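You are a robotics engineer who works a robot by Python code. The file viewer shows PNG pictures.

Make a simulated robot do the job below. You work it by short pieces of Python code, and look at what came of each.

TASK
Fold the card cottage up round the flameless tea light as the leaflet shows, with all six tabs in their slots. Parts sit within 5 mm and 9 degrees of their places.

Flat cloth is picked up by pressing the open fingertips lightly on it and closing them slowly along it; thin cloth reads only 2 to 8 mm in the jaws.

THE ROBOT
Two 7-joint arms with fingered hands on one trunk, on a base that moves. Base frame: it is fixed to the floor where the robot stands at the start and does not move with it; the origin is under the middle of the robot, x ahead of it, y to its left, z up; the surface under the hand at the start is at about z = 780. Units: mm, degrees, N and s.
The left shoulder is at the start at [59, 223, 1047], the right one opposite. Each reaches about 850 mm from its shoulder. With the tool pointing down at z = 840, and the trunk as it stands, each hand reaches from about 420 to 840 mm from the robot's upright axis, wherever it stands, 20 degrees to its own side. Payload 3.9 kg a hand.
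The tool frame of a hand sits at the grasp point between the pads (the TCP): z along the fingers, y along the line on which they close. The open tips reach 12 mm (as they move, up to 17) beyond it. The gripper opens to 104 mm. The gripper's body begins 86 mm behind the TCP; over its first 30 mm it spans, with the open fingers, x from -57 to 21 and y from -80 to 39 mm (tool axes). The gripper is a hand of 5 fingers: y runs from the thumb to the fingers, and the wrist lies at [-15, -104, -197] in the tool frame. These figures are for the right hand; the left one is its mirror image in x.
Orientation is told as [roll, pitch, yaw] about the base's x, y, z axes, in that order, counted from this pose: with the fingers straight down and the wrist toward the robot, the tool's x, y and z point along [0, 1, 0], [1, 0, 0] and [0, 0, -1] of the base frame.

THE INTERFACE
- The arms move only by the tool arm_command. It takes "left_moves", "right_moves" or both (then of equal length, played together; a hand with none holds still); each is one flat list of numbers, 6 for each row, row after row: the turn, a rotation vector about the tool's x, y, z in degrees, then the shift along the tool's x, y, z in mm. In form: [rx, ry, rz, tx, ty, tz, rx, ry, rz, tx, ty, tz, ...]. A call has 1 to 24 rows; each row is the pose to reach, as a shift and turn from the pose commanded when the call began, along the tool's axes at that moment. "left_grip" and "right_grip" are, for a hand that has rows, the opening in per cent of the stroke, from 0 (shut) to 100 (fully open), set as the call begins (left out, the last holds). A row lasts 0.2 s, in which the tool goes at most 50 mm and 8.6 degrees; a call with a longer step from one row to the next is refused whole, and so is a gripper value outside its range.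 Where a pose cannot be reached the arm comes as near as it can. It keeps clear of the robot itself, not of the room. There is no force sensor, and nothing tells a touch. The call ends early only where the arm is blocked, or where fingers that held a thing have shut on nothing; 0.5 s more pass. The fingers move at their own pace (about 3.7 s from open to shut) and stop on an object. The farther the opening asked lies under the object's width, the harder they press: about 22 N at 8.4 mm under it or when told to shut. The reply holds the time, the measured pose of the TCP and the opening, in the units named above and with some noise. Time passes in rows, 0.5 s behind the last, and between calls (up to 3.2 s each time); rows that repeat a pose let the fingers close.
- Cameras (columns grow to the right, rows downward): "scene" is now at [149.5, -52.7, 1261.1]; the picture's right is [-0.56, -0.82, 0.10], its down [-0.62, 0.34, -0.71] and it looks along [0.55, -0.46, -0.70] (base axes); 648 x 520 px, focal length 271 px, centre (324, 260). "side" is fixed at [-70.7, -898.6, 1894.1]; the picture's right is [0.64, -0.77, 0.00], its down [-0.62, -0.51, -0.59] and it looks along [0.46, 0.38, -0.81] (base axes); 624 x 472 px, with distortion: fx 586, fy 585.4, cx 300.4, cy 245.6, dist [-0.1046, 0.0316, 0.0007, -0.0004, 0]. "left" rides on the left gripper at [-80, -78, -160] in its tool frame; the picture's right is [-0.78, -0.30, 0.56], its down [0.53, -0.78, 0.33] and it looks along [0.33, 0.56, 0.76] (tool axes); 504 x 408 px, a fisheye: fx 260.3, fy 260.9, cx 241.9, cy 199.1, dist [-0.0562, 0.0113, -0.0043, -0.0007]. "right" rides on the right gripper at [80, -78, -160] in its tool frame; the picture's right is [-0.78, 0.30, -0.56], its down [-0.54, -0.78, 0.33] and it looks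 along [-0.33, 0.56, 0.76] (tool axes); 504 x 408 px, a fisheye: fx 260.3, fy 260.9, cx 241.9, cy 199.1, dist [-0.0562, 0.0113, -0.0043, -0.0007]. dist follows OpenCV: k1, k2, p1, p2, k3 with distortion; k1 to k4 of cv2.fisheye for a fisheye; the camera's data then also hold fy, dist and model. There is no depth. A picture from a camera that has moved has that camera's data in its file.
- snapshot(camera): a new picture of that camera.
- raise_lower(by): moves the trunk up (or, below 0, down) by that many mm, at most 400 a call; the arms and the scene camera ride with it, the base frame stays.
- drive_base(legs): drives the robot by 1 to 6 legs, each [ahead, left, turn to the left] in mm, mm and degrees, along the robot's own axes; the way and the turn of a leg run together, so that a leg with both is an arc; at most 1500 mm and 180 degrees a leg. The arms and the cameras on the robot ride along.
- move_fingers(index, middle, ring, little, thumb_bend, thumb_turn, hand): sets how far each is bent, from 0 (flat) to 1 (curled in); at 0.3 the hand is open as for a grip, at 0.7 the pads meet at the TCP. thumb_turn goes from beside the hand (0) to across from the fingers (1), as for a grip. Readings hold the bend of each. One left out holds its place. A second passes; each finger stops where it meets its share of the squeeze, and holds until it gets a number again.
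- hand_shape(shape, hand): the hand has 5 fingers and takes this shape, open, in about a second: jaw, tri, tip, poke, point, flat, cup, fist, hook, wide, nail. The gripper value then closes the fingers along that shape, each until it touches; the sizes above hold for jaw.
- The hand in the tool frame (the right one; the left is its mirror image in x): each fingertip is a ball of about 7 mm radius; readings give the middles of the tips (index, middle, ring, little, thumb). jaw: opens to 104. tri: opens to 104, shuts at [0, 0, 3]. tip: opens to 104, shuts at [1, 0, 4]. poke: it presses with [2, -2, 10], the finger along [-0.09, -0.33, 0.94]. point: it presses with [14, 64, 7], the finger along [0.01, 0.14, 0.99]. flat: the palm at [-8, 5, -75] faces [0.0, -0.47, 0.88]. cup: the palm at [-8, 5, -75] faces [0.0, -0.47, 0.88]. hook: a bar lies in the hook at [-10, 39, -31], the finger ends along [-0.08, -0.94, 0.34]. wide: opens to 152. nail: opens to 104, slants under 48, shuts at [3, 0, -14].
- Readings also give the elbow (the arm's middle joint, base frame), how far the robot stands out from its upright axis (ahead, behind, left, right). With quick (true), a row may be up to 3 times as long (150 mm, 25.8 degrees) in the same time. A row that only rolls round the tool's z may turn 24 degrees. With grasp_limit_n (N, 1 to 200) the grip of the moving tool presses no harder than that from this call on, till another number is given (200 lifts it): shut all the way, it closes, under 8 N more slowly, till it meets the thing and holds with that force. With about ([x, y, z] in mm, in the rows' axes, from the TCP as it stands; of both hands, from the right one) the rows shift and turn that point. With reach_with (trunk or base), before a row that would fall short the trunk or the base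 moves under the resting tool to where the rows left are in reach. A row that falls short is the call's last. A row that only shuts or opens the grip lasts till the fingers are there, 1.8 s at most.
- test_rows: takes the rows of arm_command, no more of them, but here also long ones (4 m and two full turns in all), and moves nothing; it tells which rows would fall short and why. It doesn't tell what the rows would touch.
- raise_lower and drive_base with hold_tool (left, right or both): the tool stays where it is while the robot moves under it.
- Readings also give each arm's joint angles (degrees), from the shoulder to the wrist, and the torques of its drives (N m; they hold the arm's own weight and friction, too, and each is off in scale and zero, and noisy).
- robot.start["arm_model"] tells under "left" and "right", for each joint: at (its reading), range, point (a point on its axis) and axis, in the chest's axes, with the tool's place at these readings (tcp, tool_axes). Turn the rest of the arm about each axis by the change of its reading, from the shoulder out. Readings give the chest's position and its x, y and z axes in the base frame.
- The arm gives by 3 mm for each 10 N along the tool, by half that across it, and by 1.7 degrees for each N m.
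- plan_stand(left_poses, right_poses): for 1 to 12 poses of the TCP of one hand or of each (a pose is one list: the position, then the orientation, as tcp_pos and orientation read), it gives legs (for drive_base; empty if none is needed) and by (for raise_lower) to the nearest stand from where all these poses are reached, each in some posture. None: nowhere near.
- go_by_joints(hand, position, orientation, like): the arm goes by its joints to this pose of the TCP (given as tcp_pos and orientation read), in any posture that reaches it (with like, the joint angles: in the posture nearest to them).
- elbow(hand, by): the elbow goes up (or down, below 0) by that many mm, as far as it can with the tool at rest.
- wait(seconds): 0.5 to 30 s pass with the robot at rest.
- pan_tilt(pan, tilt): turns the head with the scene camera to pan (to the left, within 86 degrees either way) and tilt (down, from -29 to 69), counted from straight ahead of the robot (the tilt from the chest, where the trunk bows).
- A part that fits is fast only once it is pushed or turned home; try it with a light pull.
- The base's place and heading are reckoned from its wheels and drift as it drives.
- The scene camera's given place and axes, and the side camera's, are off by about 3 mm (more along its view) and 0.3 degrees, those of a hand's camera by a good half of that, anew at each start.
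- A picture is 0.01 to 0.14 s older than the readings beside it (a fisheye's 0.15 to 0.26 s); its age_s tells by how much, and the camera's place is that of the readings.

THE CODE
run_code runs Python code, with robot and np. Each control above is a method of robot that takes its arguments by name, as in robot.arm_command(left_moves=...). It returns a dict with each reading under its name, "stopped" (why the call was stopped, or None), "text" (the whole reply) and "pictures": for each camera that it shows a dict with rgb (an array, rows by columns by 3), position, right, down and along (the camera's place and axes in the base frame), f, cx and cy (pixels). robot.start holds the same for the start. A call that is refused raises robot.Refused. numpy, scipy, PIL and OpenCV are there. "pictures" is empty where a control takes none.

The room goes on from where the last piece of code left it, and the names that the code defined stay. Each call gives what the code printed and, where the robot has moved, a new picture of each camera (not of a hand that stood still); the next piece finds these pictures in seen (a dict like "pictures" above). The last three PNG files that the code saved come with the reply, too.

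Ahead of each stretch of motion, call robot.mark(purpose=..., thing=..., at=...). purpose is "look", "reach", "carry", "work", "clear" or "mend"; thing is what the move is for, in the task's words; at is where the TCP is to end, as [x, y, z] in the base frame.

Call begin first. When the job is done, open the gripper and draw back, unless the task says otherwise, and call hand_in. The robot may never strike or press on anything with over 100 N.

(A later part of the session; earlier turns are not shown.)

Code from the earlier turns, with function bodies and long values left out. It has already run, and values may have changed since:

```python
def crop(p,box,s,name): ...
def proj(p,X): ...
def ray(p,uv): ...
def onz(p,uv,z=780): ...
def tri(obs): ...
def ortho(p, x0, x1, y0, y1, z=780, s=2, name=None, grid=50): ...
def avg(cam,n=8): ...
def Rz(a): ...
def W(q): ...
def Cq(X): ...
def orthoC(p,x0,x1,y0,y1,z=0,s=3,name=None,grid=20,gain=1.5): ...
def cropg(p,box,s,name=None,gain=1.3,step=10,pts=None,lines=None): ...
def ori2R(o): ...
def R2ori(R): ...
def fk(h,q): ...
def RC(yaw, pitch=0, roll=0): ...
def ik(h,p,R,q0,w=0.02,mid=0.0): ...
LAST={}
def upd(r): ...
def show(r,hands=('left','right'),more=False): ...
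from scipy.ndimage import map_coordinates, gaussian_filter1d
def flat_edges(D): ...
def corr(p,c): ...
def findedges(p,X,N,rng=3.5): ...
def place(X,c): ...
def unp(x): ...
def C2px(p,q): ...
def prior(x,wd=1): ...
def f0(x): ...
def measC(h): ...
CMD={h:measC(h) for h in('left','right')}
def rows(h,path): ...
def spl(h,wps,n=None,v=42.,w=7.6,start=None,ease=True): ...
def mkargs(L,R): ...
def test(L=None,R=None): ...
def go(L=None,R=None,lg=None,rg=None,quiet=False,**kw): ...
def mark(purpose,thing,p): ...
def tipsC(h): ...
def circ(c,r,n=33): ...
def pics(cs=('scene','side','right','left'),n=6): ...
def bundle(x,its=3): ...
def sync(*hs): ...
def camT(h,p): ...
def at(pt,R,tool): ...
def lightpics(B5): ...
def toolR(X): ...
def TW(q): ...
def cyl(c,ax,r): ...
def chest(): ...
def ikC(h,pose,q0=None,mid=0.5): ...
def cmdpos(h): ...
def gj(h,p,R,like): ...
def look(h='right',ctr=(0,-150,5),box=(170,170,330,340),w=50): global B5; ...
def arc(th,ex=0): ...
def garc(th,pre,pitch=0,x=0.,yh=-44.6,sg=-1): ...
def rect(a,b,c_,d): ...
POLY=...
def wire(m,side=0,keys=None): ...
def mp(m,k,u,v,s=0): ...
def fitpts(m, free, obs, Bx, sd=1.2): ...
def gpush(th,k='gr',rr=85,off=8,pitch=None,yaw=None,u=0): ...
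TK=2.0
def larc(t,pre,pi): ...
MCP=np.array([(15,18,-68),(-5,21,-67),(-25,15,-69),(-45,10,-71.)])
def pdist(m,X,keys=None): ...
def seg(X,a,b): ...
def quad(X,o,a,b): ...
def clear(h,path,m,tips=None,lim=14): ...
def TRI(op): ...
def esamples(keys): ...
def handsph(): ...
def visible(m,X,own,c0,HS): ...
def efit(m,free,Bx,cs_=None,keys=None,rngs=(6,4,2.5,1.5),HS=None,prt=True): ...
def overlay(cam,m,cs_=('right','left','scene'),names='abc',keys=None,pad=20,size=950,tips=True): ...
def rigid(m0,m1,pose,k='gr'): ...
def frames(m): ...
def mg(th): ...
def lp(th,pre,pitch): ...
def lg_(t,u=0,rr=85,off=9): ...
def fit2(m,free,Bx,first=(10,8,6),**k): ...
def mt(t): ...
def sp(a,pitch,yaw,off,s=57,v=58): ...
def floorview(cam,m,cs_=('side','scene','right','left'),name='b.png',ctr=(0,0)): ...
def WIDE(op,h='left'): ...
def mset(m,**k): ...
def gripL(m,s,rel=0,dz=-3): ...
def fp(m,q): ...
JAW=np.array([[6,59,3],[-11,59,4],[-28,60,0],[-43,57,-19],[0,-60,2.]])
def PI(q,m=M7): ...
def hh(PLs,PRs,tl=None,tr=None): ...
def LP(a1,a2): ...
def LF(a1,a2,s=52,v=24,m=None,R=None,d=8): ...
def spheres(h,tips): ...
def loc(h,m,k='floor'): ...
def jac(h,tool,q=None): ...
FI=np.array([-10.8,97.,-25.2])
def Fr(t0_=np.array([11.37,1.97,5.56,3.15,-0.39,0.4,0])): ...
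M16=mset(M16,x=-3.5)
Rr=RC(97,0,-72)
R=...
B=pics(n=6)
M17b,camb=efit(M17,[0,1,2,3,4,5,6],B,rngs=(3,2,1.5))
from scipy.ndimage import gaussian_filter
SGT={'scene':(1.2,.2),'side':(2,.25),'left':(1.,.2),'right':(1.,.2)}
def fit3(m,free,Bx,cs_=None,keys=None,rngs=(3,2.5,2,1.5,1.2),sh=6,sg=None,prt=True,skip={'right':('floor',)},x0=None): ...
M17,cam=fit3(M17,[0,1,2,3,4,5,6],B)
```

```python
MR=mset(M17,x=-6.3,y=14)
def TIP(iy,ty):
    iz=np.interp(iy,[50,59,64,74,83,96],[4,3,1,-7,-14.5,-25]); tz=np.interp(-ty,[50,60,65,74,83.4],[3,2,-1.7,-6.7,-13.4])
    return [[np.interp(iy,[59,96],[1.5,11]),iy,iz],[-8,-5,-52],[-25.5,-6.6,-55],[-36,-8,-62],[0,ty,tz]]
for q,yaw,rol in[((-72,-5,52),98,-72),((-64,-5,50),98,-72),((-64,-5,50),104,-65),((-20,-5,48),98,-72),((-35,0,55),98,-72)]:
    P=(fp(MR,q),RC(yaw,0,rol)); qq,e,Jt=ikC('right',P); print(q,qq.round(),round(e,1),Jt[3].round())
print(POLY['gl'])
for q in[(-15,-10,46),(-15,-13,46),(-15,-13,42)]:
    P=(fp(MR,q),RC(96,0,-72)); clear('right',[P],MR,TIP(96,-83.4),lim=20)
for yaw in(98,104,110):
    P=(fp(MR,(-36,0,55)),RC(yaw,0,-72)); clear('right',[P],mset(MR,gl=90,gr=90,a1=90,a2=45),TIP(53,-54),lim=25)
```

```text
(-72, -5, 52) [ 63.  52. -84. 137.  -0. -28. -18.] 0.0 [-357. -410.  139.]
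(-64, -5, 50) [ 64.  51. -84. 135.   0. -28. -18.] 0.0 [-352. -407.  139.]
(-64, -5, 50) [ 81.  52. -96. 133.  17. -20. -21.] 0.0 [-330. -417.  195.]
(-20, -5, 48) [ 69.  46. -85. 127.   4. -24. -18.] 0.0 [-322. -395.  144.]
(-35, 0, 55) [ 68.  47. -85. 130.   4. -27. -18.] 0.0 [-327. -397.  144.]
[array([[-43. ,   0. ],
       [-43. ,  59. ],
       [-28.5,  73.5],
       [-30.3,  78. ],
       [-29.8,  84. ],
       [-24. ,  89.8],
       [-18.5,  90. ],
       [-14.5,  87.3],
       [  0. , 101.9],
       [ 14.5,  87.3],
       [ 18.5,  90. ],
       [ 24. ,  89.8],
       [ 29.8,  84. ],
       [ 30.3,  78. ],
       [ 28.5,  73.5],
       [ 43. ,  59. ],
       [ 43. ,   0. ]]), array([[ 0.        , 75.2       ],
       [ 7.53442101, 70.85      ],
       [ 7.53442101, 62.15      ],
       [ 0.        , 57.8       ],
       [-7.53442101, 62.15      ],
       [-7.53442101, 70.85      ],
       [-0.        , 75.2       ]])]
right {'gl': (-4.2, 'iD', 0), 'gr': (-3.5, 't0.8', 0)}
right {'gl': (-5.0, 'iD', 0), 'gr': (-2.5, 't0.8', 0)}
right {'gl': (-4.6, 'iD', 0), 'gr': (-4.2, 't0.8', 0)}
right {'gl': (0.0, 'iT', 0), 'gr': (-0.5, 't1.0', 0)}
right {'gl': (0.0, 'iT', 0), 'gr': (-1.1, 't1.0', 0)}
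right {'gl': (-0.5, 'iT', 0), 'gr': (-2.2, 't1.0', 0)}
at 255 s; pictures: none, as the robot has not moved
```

```python
o,u,v,n=frames(MR)['floor']; p0,R_=CMD['right']
R=[(p0+4*u+3*v,R_),(p0+8.5*u+3.5*v,R_),(p0+11*u+3.5*v,R_),(p0+11.3*u+3.5*v,R_)]
mark('mend','the tea light (last 3 mm onto its ring)',R[-1][0])
r=go(None,R,quiet=True); print(loc('right',MR)[0])
P=(fp(MR,(-64,-12,42)),RC(98,0,-78))
R=spl('right',[(R[-1][0]-22*u+4*n+4*v,R_),P],n=6); clear('right',R,MR,JAW,lim=12)
mark('reach','the two gables of the card cottage',P[0])
r=go(None,R,quiet=True)
r=robot.hand_shape(shape='tip',hand='right'); show(r,['right'])
r=robot.move_fingers(index=0.02,thumb_bend=0.0,hand='right'); show(r,['right'])
B=pics(n=4)
M18,cam=fit3(M17,[0,1,2,3,4,5,6],B)
overlay(cam,M18,cs_=('right',),names='a'); floorview(cam,M18,cs_=('side','scene','left'))
```

```text
right err [-1.2 -0.7 -0.3] [-0.   0.2  0.2]
[-27.4   1.1  14.6]
right {'floor': (8.1, 'iT', 0), 'gr': (10.0, 't1.0', 4), 'table': (10.1, 'iT', 0), 'light': (5.7, 'iT', 0)}
right err [ 0.6 -0.2  0.5] [ 0.1  0.  -0.2]
t 258.6 stopped None
right C [-67.6  -6.7  43.5] [-78.   -0.1  97.8] open 98.2 tip [0.3, 0.9, 0.93, 0.92, 0.34, 0.98] 
  q [54.5, 51.5, -79.5, 133.0, -13.1, -22.6, -15.4] elbow [-378. -406.  112.] 
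  tips [[0.4, 58.0, 1.2], [-9.1, -3.9, -42.2], [-24.7, -7.1, -52.1], [-37.1, -9.5, -56.2], [-1.2, -60.2, 1.1]] 
  tq [8.76, 2.81, 4.57, 4.5, -0.46, 0.37, -0.02]
t 260.0 stopped None
right C [-67.5  -6.5  43.4] [-78.   -0.1  97.8] open 137.1 fingers [0.2, 0.93, 0.95, 0.96, 0.0, 0.97] 
  q [54.5, 51.5, -79.5, 133.0, -13.1, -22.7, -15.4] elbow [-378. -406.  112.] 
  tips [[9.2, 73.8, -5.9], [-9.4, -3.8, -47.2], [-25.0, -6.5, -55.2], [-36.7, -8.5, -62.0], [-2.2, -77.1, -7.7]] 
  tq [8.97, 2.44, 4.7, 4.54, -0.48, 0.42, -0.01]
fit [-4.2 13.7  8.  62.1 51.7 46.9 20.1  0.   0.   0.   0.   0. ] sd [0.72 0.73 0.1  0.17 0.17 0.23 0.26] {'scene': 172, 'side': 196, 'right': 78, 'left': 149} med 0.13
   {'scene': ([0.7, -0.7, -0.4], [0.15, 0.04, 0.06]), 'side': ([-0.7, -0.8, 1.5], [-0.04, 0.19, 0.26]), 'right': ([-0.6, 1.0, -0.1], [-0.26, -0.14, -0.09]), 'left': ([1.5, 0.7, -0.4], [0.02, -0.11, -0.06])}
at 260 s; pictures: scene, right, side, a.png, b.png
```

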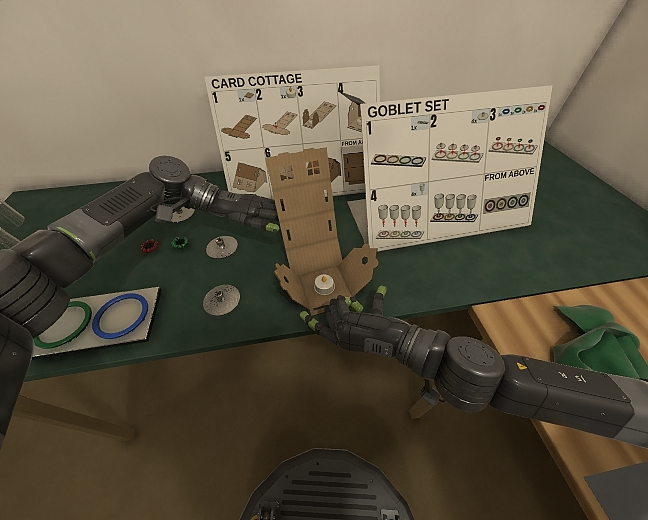

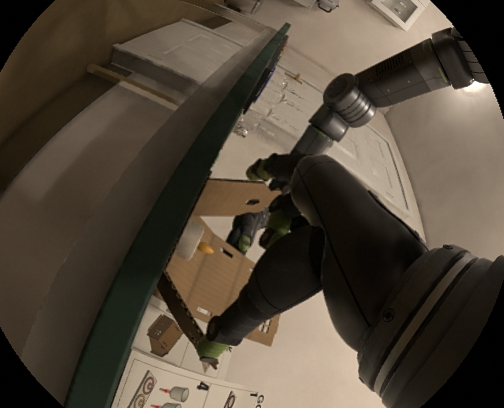

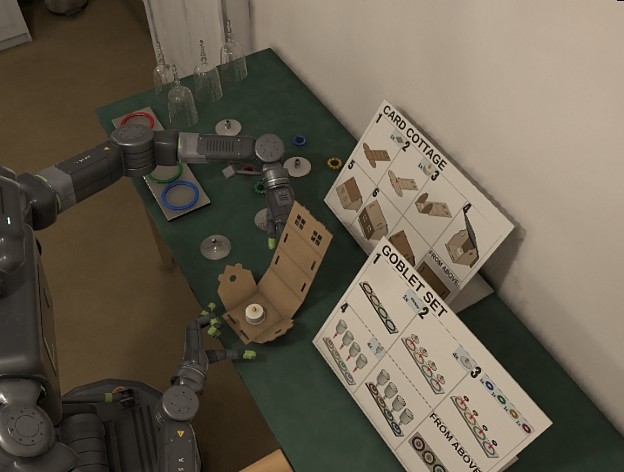

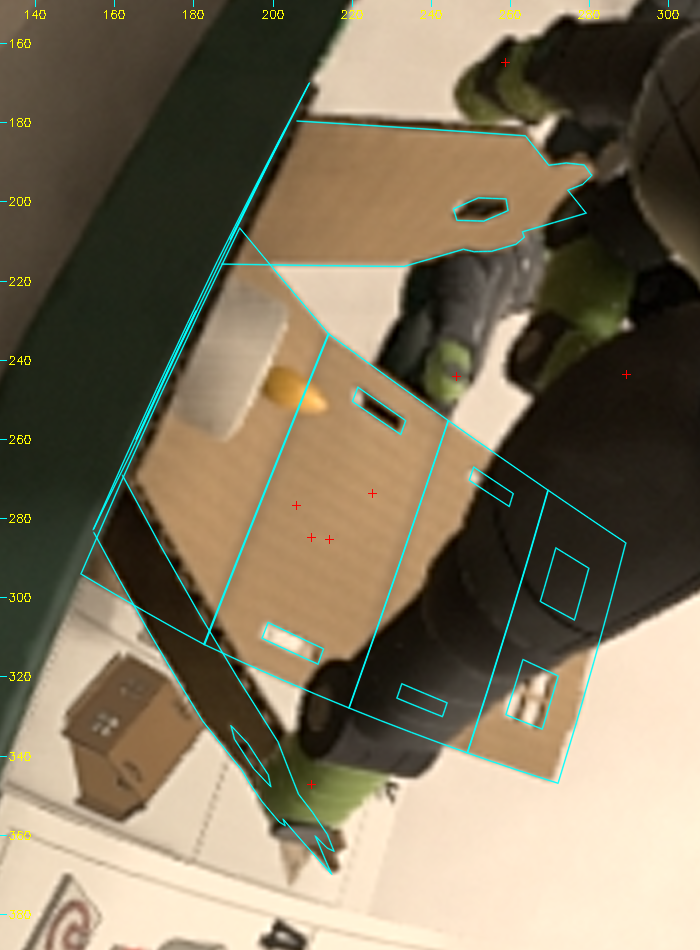

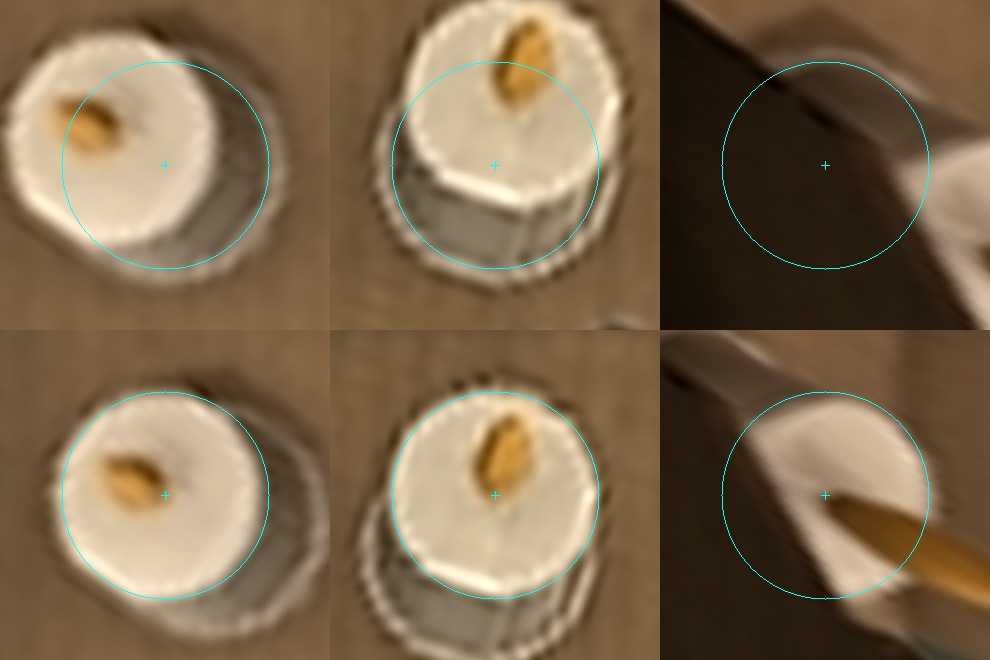

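```python
r=robot.elbow(hand='right',by=45); show(r,['right']); print(cmdpos('right'),CMD['right'][0]); print(loc('right',M18))
```

```text
t 261.0 stopped None
right C [-67.4  -6.7  43.2] [-78.   -0.1  97.8] open 158.1 fingers [0.02, 0.93, 0.95, 0.96, 0.0, 0.97] 
  q [68.6, 51.9, -95.3, 133.0, -29.4, -26.2, 5.9] elbow [-352. -411.  151.] 
  tips [[12.0, 93.8, -21.6], [-9.4, -3.8, -47.2], [-25.0, -6.5, -55.2], [-36.7, -8.5, -62.0], [-2.2, -77.1, -7.7]] 
  tq [10.36, 1.37, 4.76, 4.44, -0.47, -0.1, -0.03]
[-68.15420193  -6.67844345  42.97841151] [-68.01887801  -6.75524264  43.        ]
[[ -88.7   82.5   35.1]
 [-109.7  -15.    61.2]
 [-114.3  -17.7   78.1]
 [-118.5  -19.8   91. ]
 [ -72.8  -88.4   45.8]]
at 261 s; pictures: scene, right, side
```

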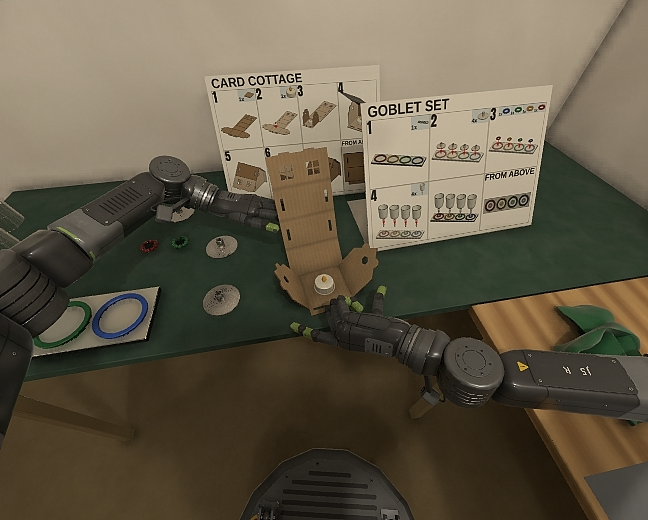

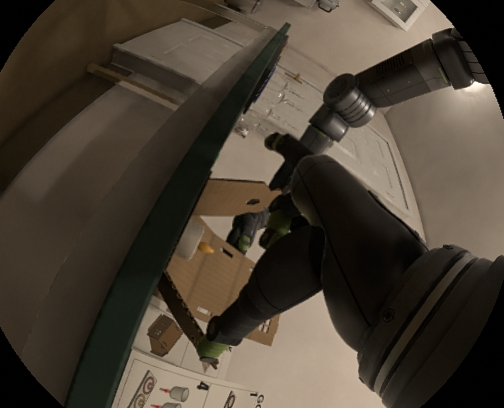

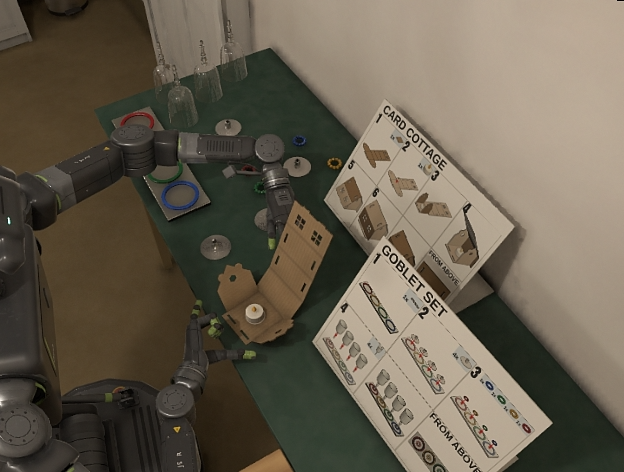

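```python
B=pics(n=4)
MR,cam=fit3(M18,[0,1,2,3,4,5,6,11],B,sg={'right':(.05,.03)})
LO=(0,0)
for q,yaw,pit in[((-20,-14.5,41),95,-3),((-20,-13,40),95,-3),((-19,-13,39),95.5,-3),((-19,-12,38),95.5,-3)]:
    P=(fp(MR,q),RC(yaw,pit,-78)); clear('right',[P],MR,lim=20); o,u,v,n=frames(MR)['floor']; print(((P[0]+np.array(LAST['right_fingertips'])@P[1].T-o)@np.array([u,v,n]).T)[[0,4]].round(1).tolist())
```

```text
fit [-5.4 15.6  8.2 62.3 51.7 47.1 19.8  0.   0.   0.   0.  -0.1] sd [0.42 0.29 0.08 0.16 0.16 0.23 0.25 0.26] {'scene': 171, 'side': 196, 'right': 78, 'left': 154} med 0.15
   {'scene': ([0.1, -0.2, -1.4], [0.08, -0.08, -0.03]), 'side': ([-1.1, -0.9, 2.0], [-0.0, 0.1, 0.14]), 'right': ([-0.0, 0.0, -0.0], [-0.02, -0.01, -0.0]), 'left': ([2.0, 1.4, -1.8], [-0.07, -0.16, -0.14])}
right {'gl': (-4.4, 'iD', 0), 'gr': (-5.0, 't0.8', 0)}
[[-38.3, 80.7, 38.7], [-31.4, -91.2, 40.7]]
right {'gl': (-3.7, 'iD', 0), 'gr': (-5.3, 't0.8', 0)}
[[-38.3, 82.2, 37.7], [-31.4, -89.7, 39.7]]
right {'gl': (-3.9, 'iD', 0), 'gr': (-5.9, 't0.8', 0)}
[[-38.2, 82.1, 36.7], [-29.7, -89.8, 38.7]]
right {'gl': (-3.1, 'iD', 0), 'gr': (-6.1, 't0.8', 0)}
[[-38.2, 83.1, 35.7], [-29.7, -88.8, 37.7]]
at 261 s; pictures: none, as the robot has not moved
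```

```python
def caps(P,m,tips):
    tips=np.array(tips,float); t=np.linspace(0,.5,16)[:,None]
    I=P[0]+(tips[0]+(MCP[0]-tips[0])*t)@P[1].T; T=P[0]+(tips[4]+(np.array([8,-40,-100.])-tips[4])*t)@P[1].T
    return round(float((pdist(m,I)['gl']-np.interp(t[:,0],[0,.2,.5],[7,8,9])).min()),1),round(float((pdist(m,T)['gr']-np.interp(t[:,0],[0,.2,.5],[8.5,9.5,11])).min()),1)
for q,yaw,pit in[((-26,-15,41),95,-3),((-26,-15,39),95,-3),((-27,-15.5,40),95,-3),((-27,-15,38),94.5,-3),((-28,-15,38),95,-3),((-26,-15,36),95,-3)]:
    P=(fp(MR,q),RC(yaw,pit,-78)); print(q,caps(P,MR,LAST['right_fingertips']),((P[0]+np.array(LAST['right_fingertips'])@P[1].T-o)@np.array([u,v,n]).T)[[0,4]].round(1).tolist())
```

```text
(-26, -15, 41) (0.5, -1.9) [[-44.3, 80.2, 38.7], [-37.4, -91.7, 40.7]]
(-26, -15, 39) (0.9, -0.7) [[-44.3, 80.2, 36.7], [-37.4, -91.7, 38.7]]
(-27, -15.5, 40) (1.4, -0.5) [[-45.3, 79.7, 37.7], [-38.4, -92.2, 39.7]]
(-27, -15, 38) (1.5, 0.4) [[-44.5, 80.4, 35.7], [-39.0, -91.6, 37.7]]
(-28, -15, 38) (2.9, 0.7) [[-46.3, 80.2, 35.7], [-39.4, -91.7, 37.7]]
(-26, -15, 36) (1.8, 1.0) [[-44.3, 80.2, 33.7], [-37.4, -91.7, 35.7]]
at 261 s; pictures: none, as the robot has not moved
```

```python
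R=spl('right',[(fp(MR,q),RC(y,p,-78)) for q,y,p in[((-44,-20,39.5),98,-3),((-29,-19,39),97,-3),((-24.5,-12,39),95,-3)]],n=7)
print([caps(P,MR,LAST['right_fingertips']) for P in R])
mark('reach','the two gables of the card cottage',R[-1][0])
r=go(None,R)
B=pics(n=4)
M19,cam=fit3(mset(MR,gr=54),[0,1,2,3,4,5,6,11],B,sg={'right':(.05,.03)}); print(loc('right',M19)[[0,4]])
overlay(cam,M19,cs_=('right','side'),keys=['floor','gl','gr'],pad=45)
```

```text
[(35.3, 18.1), (26.8, 13.0), (18.4, 9.7), (9.1, 6.3), (3.1, 2.4), (1.1, -1.5), (1.2, -3.4)]
right err [ 0.2 -1.1  1.7] [0.1 0.3 0. ]
t 263.5 stopped None
right C [-27.7  -0.8  41.6] [-77.7  -3.1  95. ] open 158.1 fingers [0.02, 0.93, 0.95, 0.96, 0.0, 0.97] 
  q [68.6, 46.6, -92.7, 126.4, -29.5, -26.5, 10.2] elbow [-329. -400.  141.] 
  tips [[12.0, 93.8, -21.6], [-9.4, -3.8, -47.2], [-25.0, -6.5, -55.2], [-36.7, -8.5, -62.0], [-2.2, -77.1, -7.7]] 
  tq [11.6, 1.68, 5.4, 4.15, -0.5, 0.0, -0.01]
fit [-3.9 16.7  8.5 62.3 57.7 47.2 19.5  0.   0.   0.   0.   1.4] sd [0.4  0.28 0.08 0.18 0.15 0.23 0.25 0.26] {'scene': 148, 'side': 163, 'right': 56, 'left': 151} med 0.15
   {'scene': ([0.2, -0.6, -0.0], [0.05, 0.05, -0.02]), 'side': ([-0.2, -1.1, 0.9], [-0.02, 0.07, 0.2]), 'right': ([-0.0, 0.0, -0.0], [-0.01, -0.01, -0.0]), 'left': ([1.7, -0.1, -1.2], [0.05, -0.17, -0.14])}
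[[-44.   81.5  37.1]
 [-37.8 -90.4  38.8]]
at 263 s; pictures: scene, right, side, a.png, b.png
```

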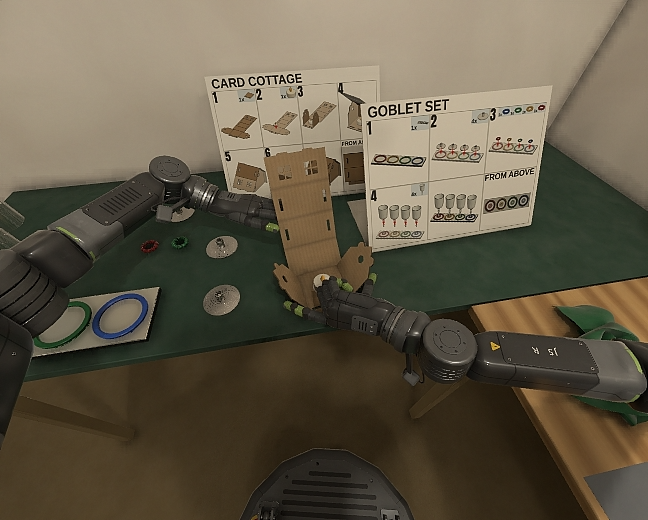

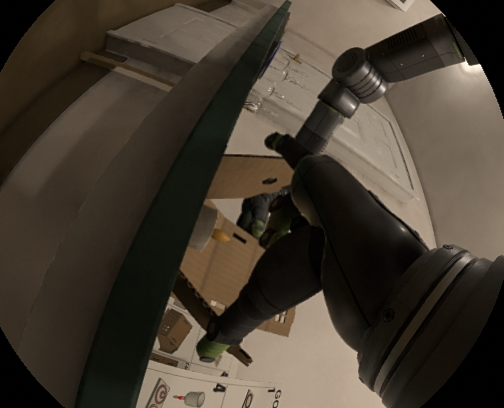

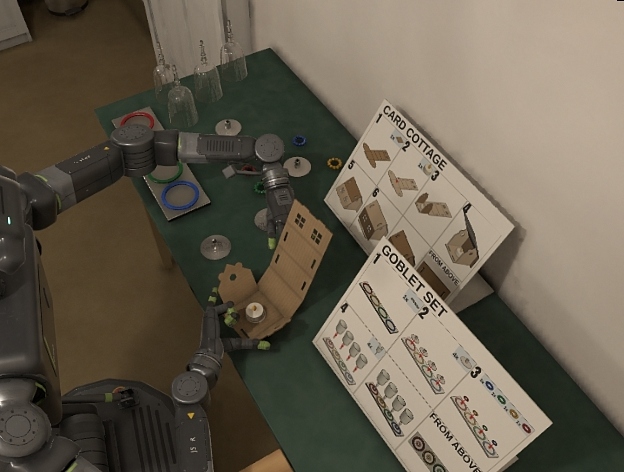

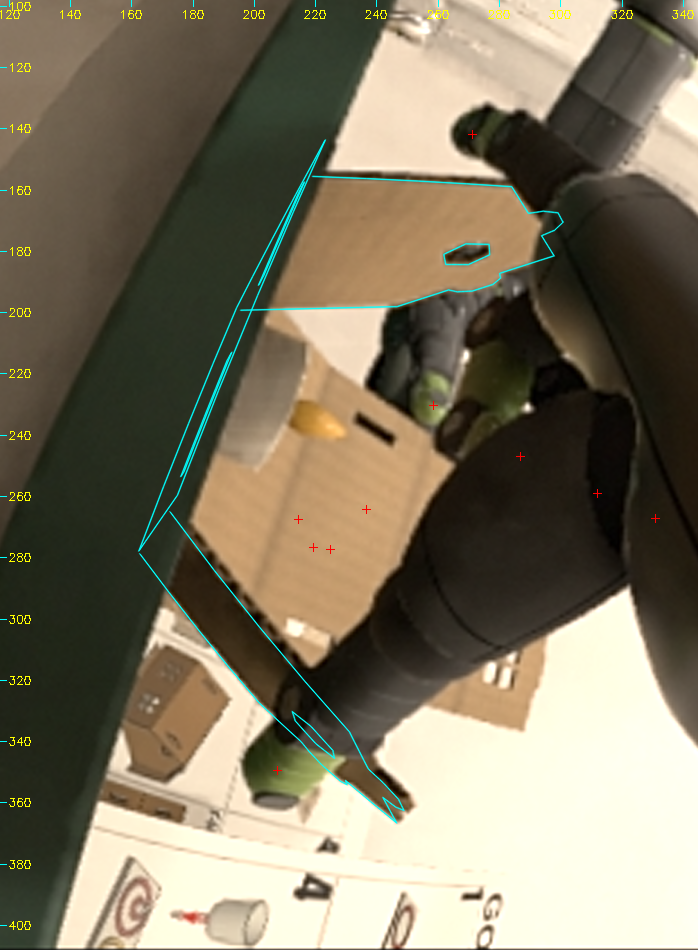

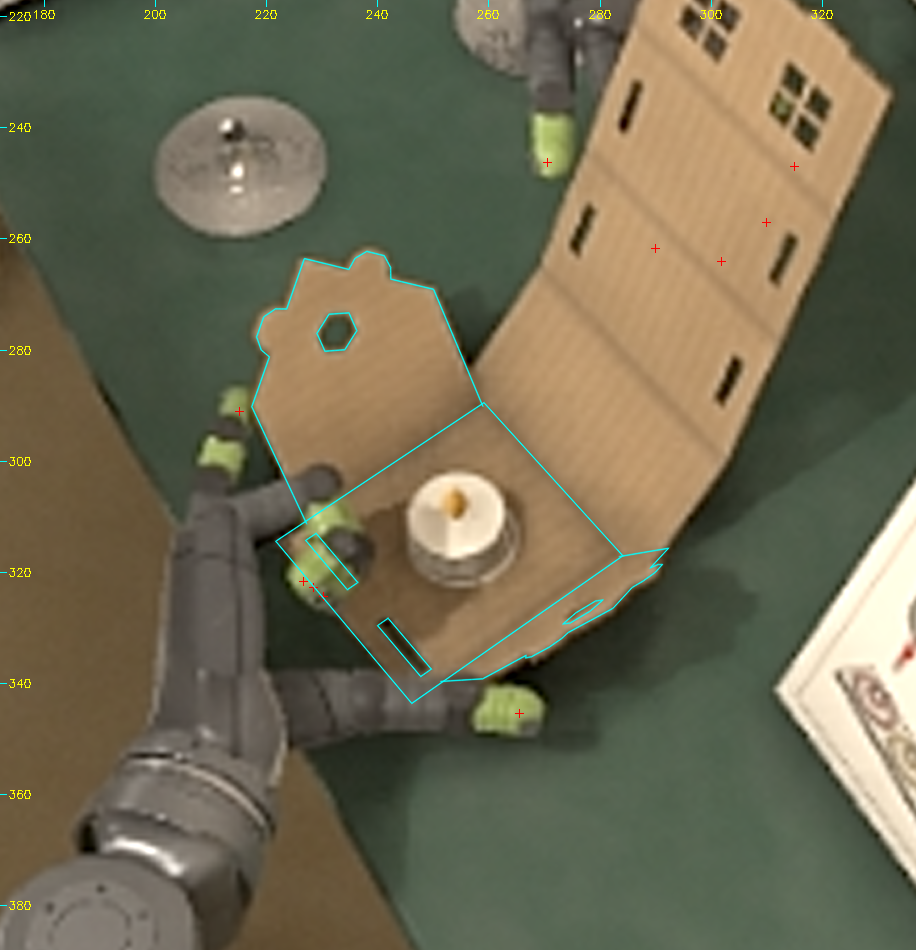

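```python
MR=mset(M19,z=0.5)
P=(fp(MR,(-28,-1,44)),RC(102,0,-78))
R=spl('right',[(fp(MR,(-23.5,-10,39.5)),RC(95.5,-2.5,-78)),P],n=10)
clear('right',[P],mset(MR,gl=88,gr=88,x=MR[0]+6),TIP(55,-56),lim=25)
mark('work','the two gables of the card cottage (hold upright)',P[0])
r=go(None,R,rg=94)
B=pics(n=4)
p=B['side']; cropg(p,(190,230,330,370),6.5,'a.png',step=20,gain=1.5)
```

```text
right {'gl': (0.5, 'iT', 0), 'gr': (-1.4, 't0.8', 0)}
right err [-0.7 -0.1  0.3] [ 0.4  0.1 -0.1]
t 265.9 stopped None
right C [-32.2  11.5  45.8] [-78.   -0.4 101.9] open 93.8 tip [0.34, 0.94, 0.96, 0.97, 0.34, 0.98] 
  q [73.5, 46.9, -95.4, 125.3, -26.7, -19.2, 7.9] elbow [-322. -398.  160.] 
  tips [[-0.3, 52.1, 4.1], [-8.7, -3.5, -49.5], [-25.0, -6.3, -56.5], [-35.9, -7.9, -62.5], [0.5, -54.3, 2.7]] 
  tq [11.09, 0.47, 5.53, 3.65, -0.43, -0.13, -0.02]
at 266 s; pictures: scene, right, side, a.png
```

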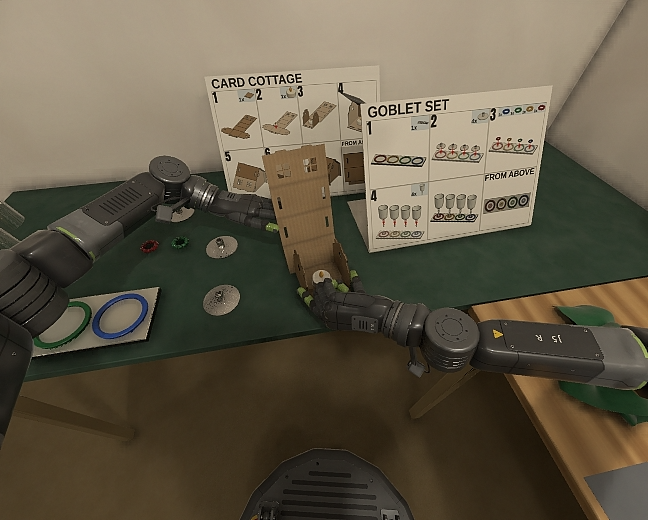

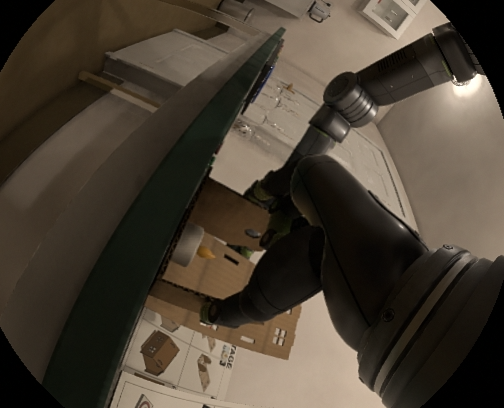

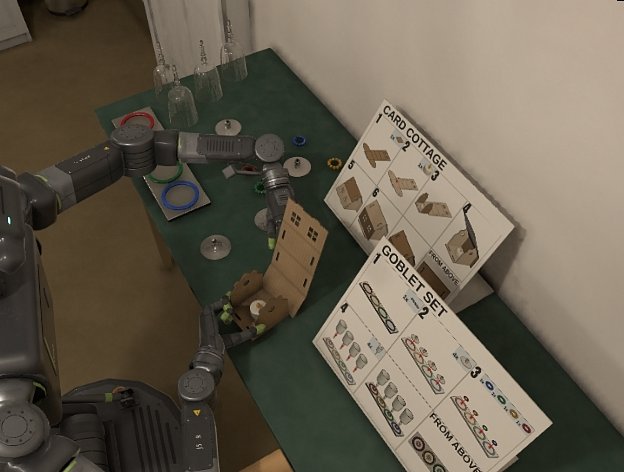

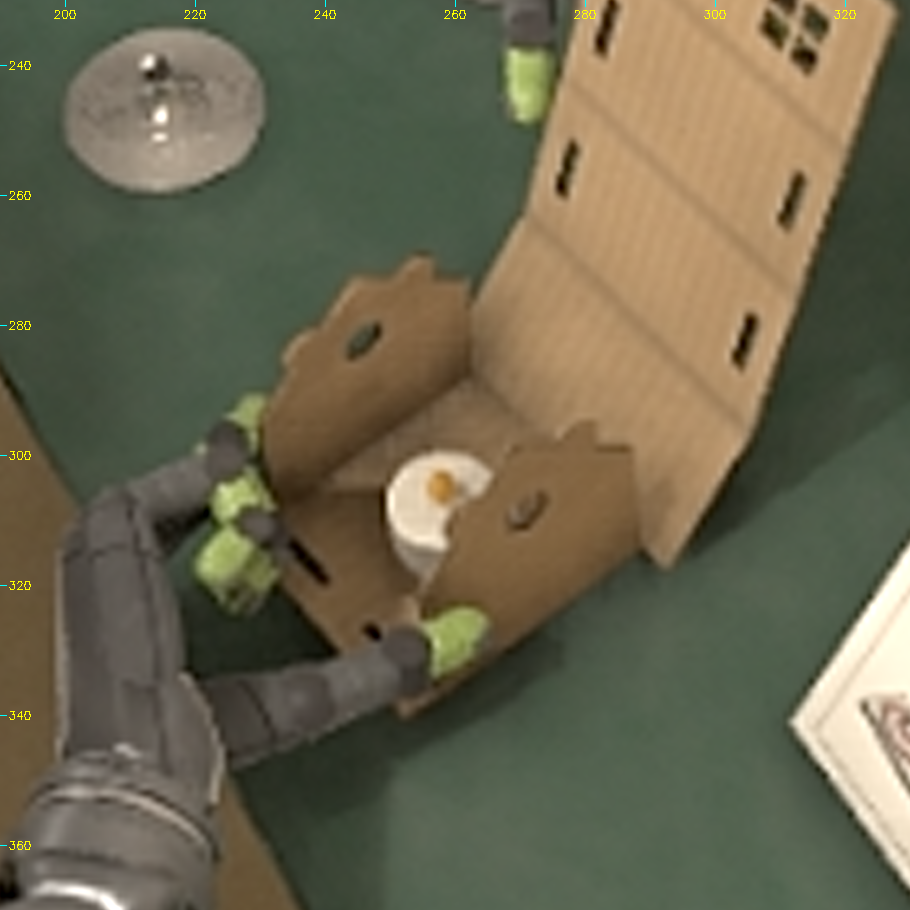

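```python
B=pics(n=6)
M20,cam=fit2(mset(M19,x=4,y=15,gl=90,gr=96,a1=52,a2=20,z=0),[0,1,2,3,4,5,6],B,first=(12,10,8),cs_=['scene','side','left'])
M20,cam=fit3(M20,[0,1,2,3,4,5,6,9,10],B); print(loc('right',M20)[[0,4]],loc('left',M20,'r1')[[0,4]])
overlay(cam,M20,cs_=('right','side','left'),keys=['floor','gl','gr','back'],pad=25)
```

```text
fit [ 9.7 17.  10.1 91.1 94.2 53.3 19.7  0.   0.   0.   0.   0. ] sd [1.07 0.97 0.17 0.31 0.31 0.27 0.29] {'scene': 133, 'side': 162, 'left': 132} med 0.13
fit [ 8.4 17.1 10.  91.8 93.9 53.8 19.7  0.   0.  -0.7 -0.2  0. ] sd [0.76 0.75 0.11 0.2  0.22 0.24 0.24 0.21 0.11] {'scene': 132, 'side': 161, 'right': 87, 'left': 131} med 0.12
   {'scene': ([0.3, -0.2, 0.2], [0.05, 0.06, -0.03]), 'side': ([-0.3, 0.5, 3.2], [-0.04, 0.1, 0.32]), 'right': ([-0.4, 0.6, -0.2], [-0.1, 0.14, 0.05]), 'left': ([1.6, 1.0, 0.4], [-0.18, 0.14, 0.11])}
[[-39.2  53.5  45.2]
 [-37.1 -52.9  43.6]] [[41.8 13.4 -7.7]
 [49.6 64.9  8.6]]
at 266 s; pictures: a.png, b.png, c.png
```

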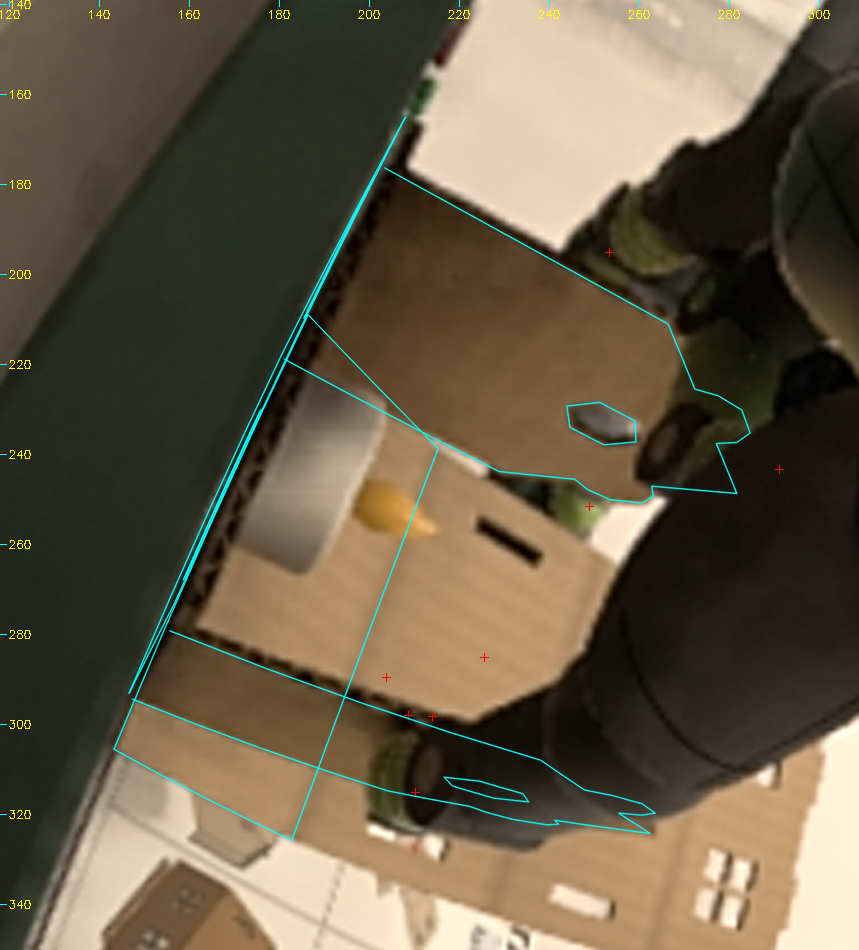

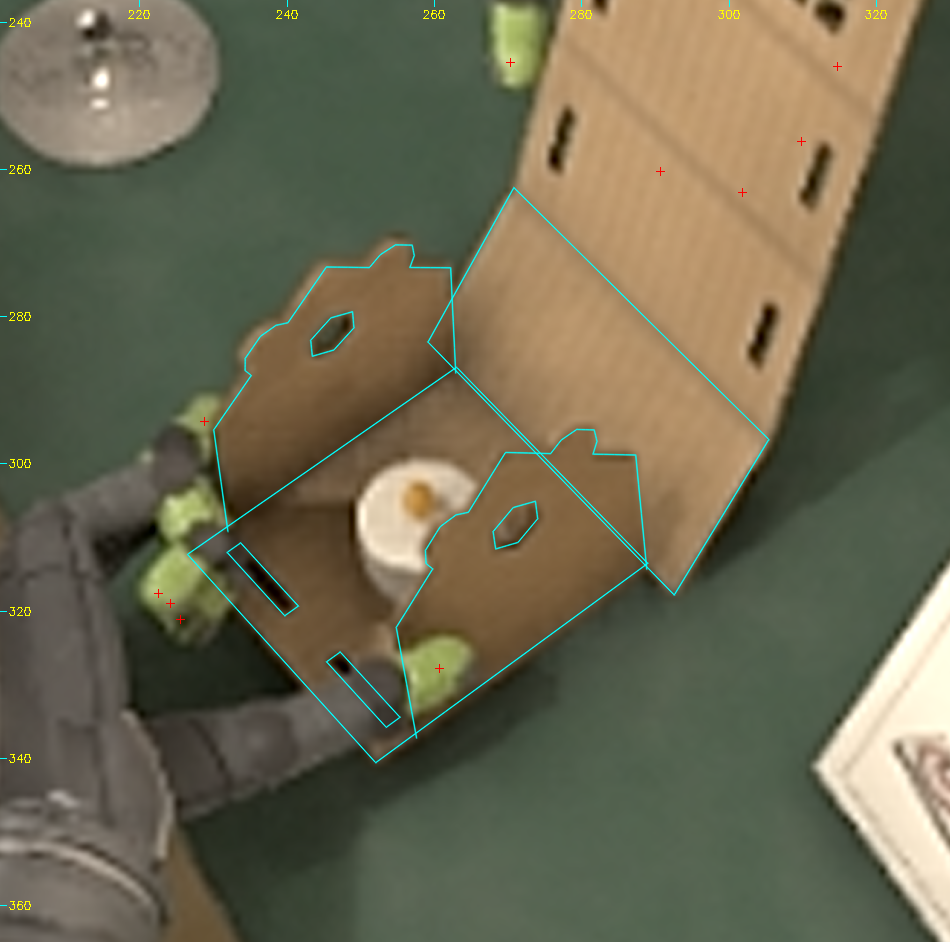

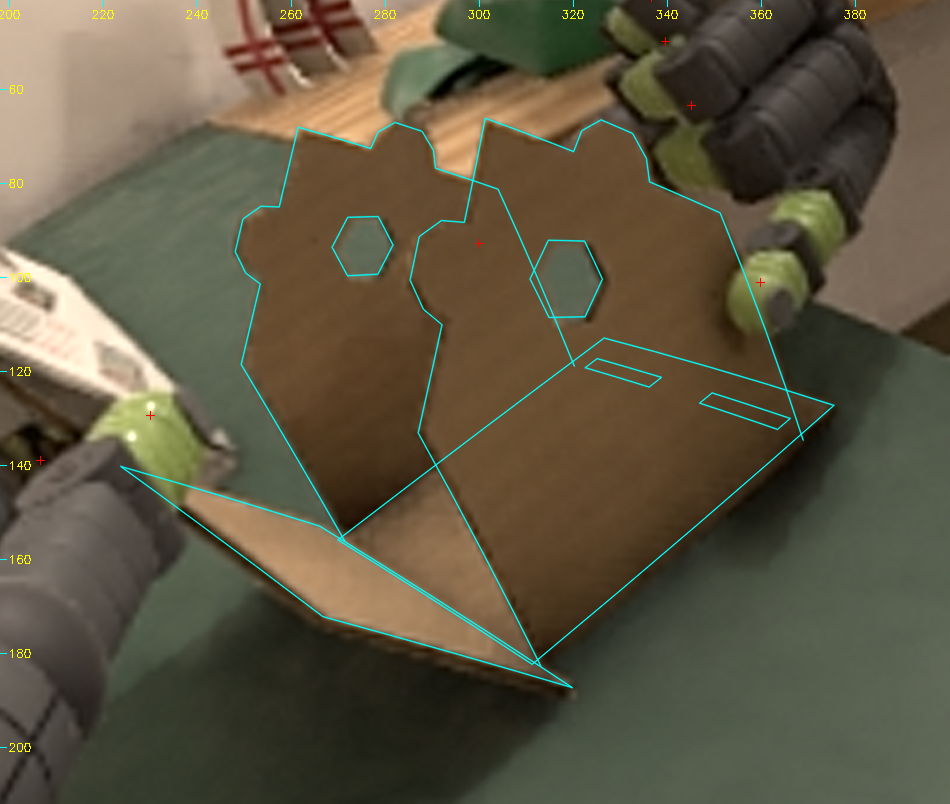

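```python
ML,cam=fit3(M20,[0,1,2,3,4,5,6,9,10,11],B,sg={'left':(.05,.03)})
t0=CMD['left'][0]+CMD['left'][1]@FI; o,u,v,n=frames(ML)['r1']; q0=(t0-o)@np.array([u,v,n]).T; print(q0,loc('left',ML,'r1')[0])
angs=[(56,20),(60,20.5),(65,21.5),(70,23),(74,25),(77,27),(78,28)]
L=[LF(*a,s=q0[0],v=q0[1],d=-q0[2],m=ML,R=RC(-95,-22,-10-(i+1)*1.5)) for i,a in enumerate(angs)]
hh(L,[CMD['right']]*7)
mark('work','the first roof half of the card cottage (onto the rear tabs)',L[-1][0])
r=robot.move_fingers(thumb_turn=0.25,hand='left'); show(r,['left'])
r=go(L)
B=pics(n=4)
M21,cam=fit2(mset(M20,a1=78,a2=27),[0,1,2,3,4,5,6],B,first=(12,10,8),cs_=['scene','side','left'])
M21,cam=fit3(M21,[0,1,2,3,4,5,6,9,10,11],B); print(loc('right',M21)[[0,4]],loc('left',M21,'r1')[[0,1,4]])
overlay(cam,M21,cs_=('right','side','left'),pad=25)
```

```text
fit [ 9.3 16.5 10.  91.4 94.1 54.1 19.6  0.   0.  -1.  -0.3  3.3] sd [0.24 0.48 0.06 0.19 0.21 0.24 0.23 0.18 0.1  0.36] {'scene': 134, 'side': 163, 'right': 86, 'left': 130} med 0.12
   {'scene': ([0.1, -0.9, -0.5], [0.26, 0.09, 0.03]), 'side': ([0.5, -0.0, 2.0], [0.02, 0.11, 0.32]), 'right': ([0.6, 1.7, 0.2], [-0.21, 0.18, -0.06]), 'left': ([0.0, 0.0, 0.0], [-0.0, 0.01, 0.0])}
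[39.86736184 13.35030083 -7.78984823] [39.1 14.1 -7.7]
hands (96.3, 't1.0', 'iT', 6)
t 266.8 stopped None
left C [119.  126.1  26.1] [ -9.9 -22.1 -96. ] open 39.3 fingers [0.0, 0.0, 0.0, 0.02, 0.7, 0.0] 
  q [82.6, 37.9, -75.0, 57.0, 136.1, -74.7, -75.1] elbow [-87. 429. 195.] 
  tips [[-10.4, 95.8, -23.8], [10.6, 106.7, -17.9], [33.4, 96.9, -24.6], [55.1, 73.7, -33.9], [-41.8, 55.3, -46.1]] 
  tq [16.88, 2.2, 6.81, 3.13, 1.15, 0.22, 0.0]
left err [0.7 0.6 0.6] [-0.1 -0.1  0.1]
t 268.6 stopped None
left C [ 70.  119.5  40.5] [-20.4 -22.1 -95. ] open 39.6 fingers [0.0, 0.0, 0.0, 0.02, 0.7, 0.0] 
  q [82.7, 40.2, -76.9, 64.6, 139.8, -76.9, -66.2] elbow [-92. 436. 197.] 
  tips [[-10.4, 95.8, -23.8], [10.6, 106.7, -17.9], [33.4, 96.9, -24.6], [54.1, 72.5, -32.9], [-41.8, 55.3, -46.1]] 
  tq [15.75, 1.93, 6.78, 2.72, 1.2, 0.01, -0.02]
fit [ 4.9 16.3 11.  91.5 95.1 78.6 22.   0.   0.  -0.7 -0.2  0. ] sd [1.24 1.02 0.17 0.28 0.32 0.3  0.35] {'scene': 138, 'side': 133, 'left': 79} med 0.19
fit [ 9.5 19.8 11.3 91.5 94.8 79.  18.5  0.   0.   2.2  0.2 -0.1] sd [0.78 0.79 0.11 0.2  0.22 0.23 0.31 0.26 0.11 0.86] {'scene': 136, 'side': 144, 'right': 63, 'left': 84} med 0.18
   {'scene': ([-0.9, -0.7, -0.3], [0.08, 0.04, -0.18]), 'side': ([2.0, 1.0, 1.5], [0.04, -0.08, 0.14]), 'right': ([0.9, 0.0, -0.1], [0.03, 0.1, -0.13]), 'left': ([0.5, 0.2, 0.8], [-0.12, -0.03, 0.47])}
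[[-37.4  53.   43. ]
 [-36.9 -52.5  41.7]] [[ 34.9  10.8  -8.1]
 [ 25.2  -8.5 -19.3]
 [ 49.9  64.5  -3.7]]
at 269 s; pictures: scene, left, side, a.png, b.png, c.png
```

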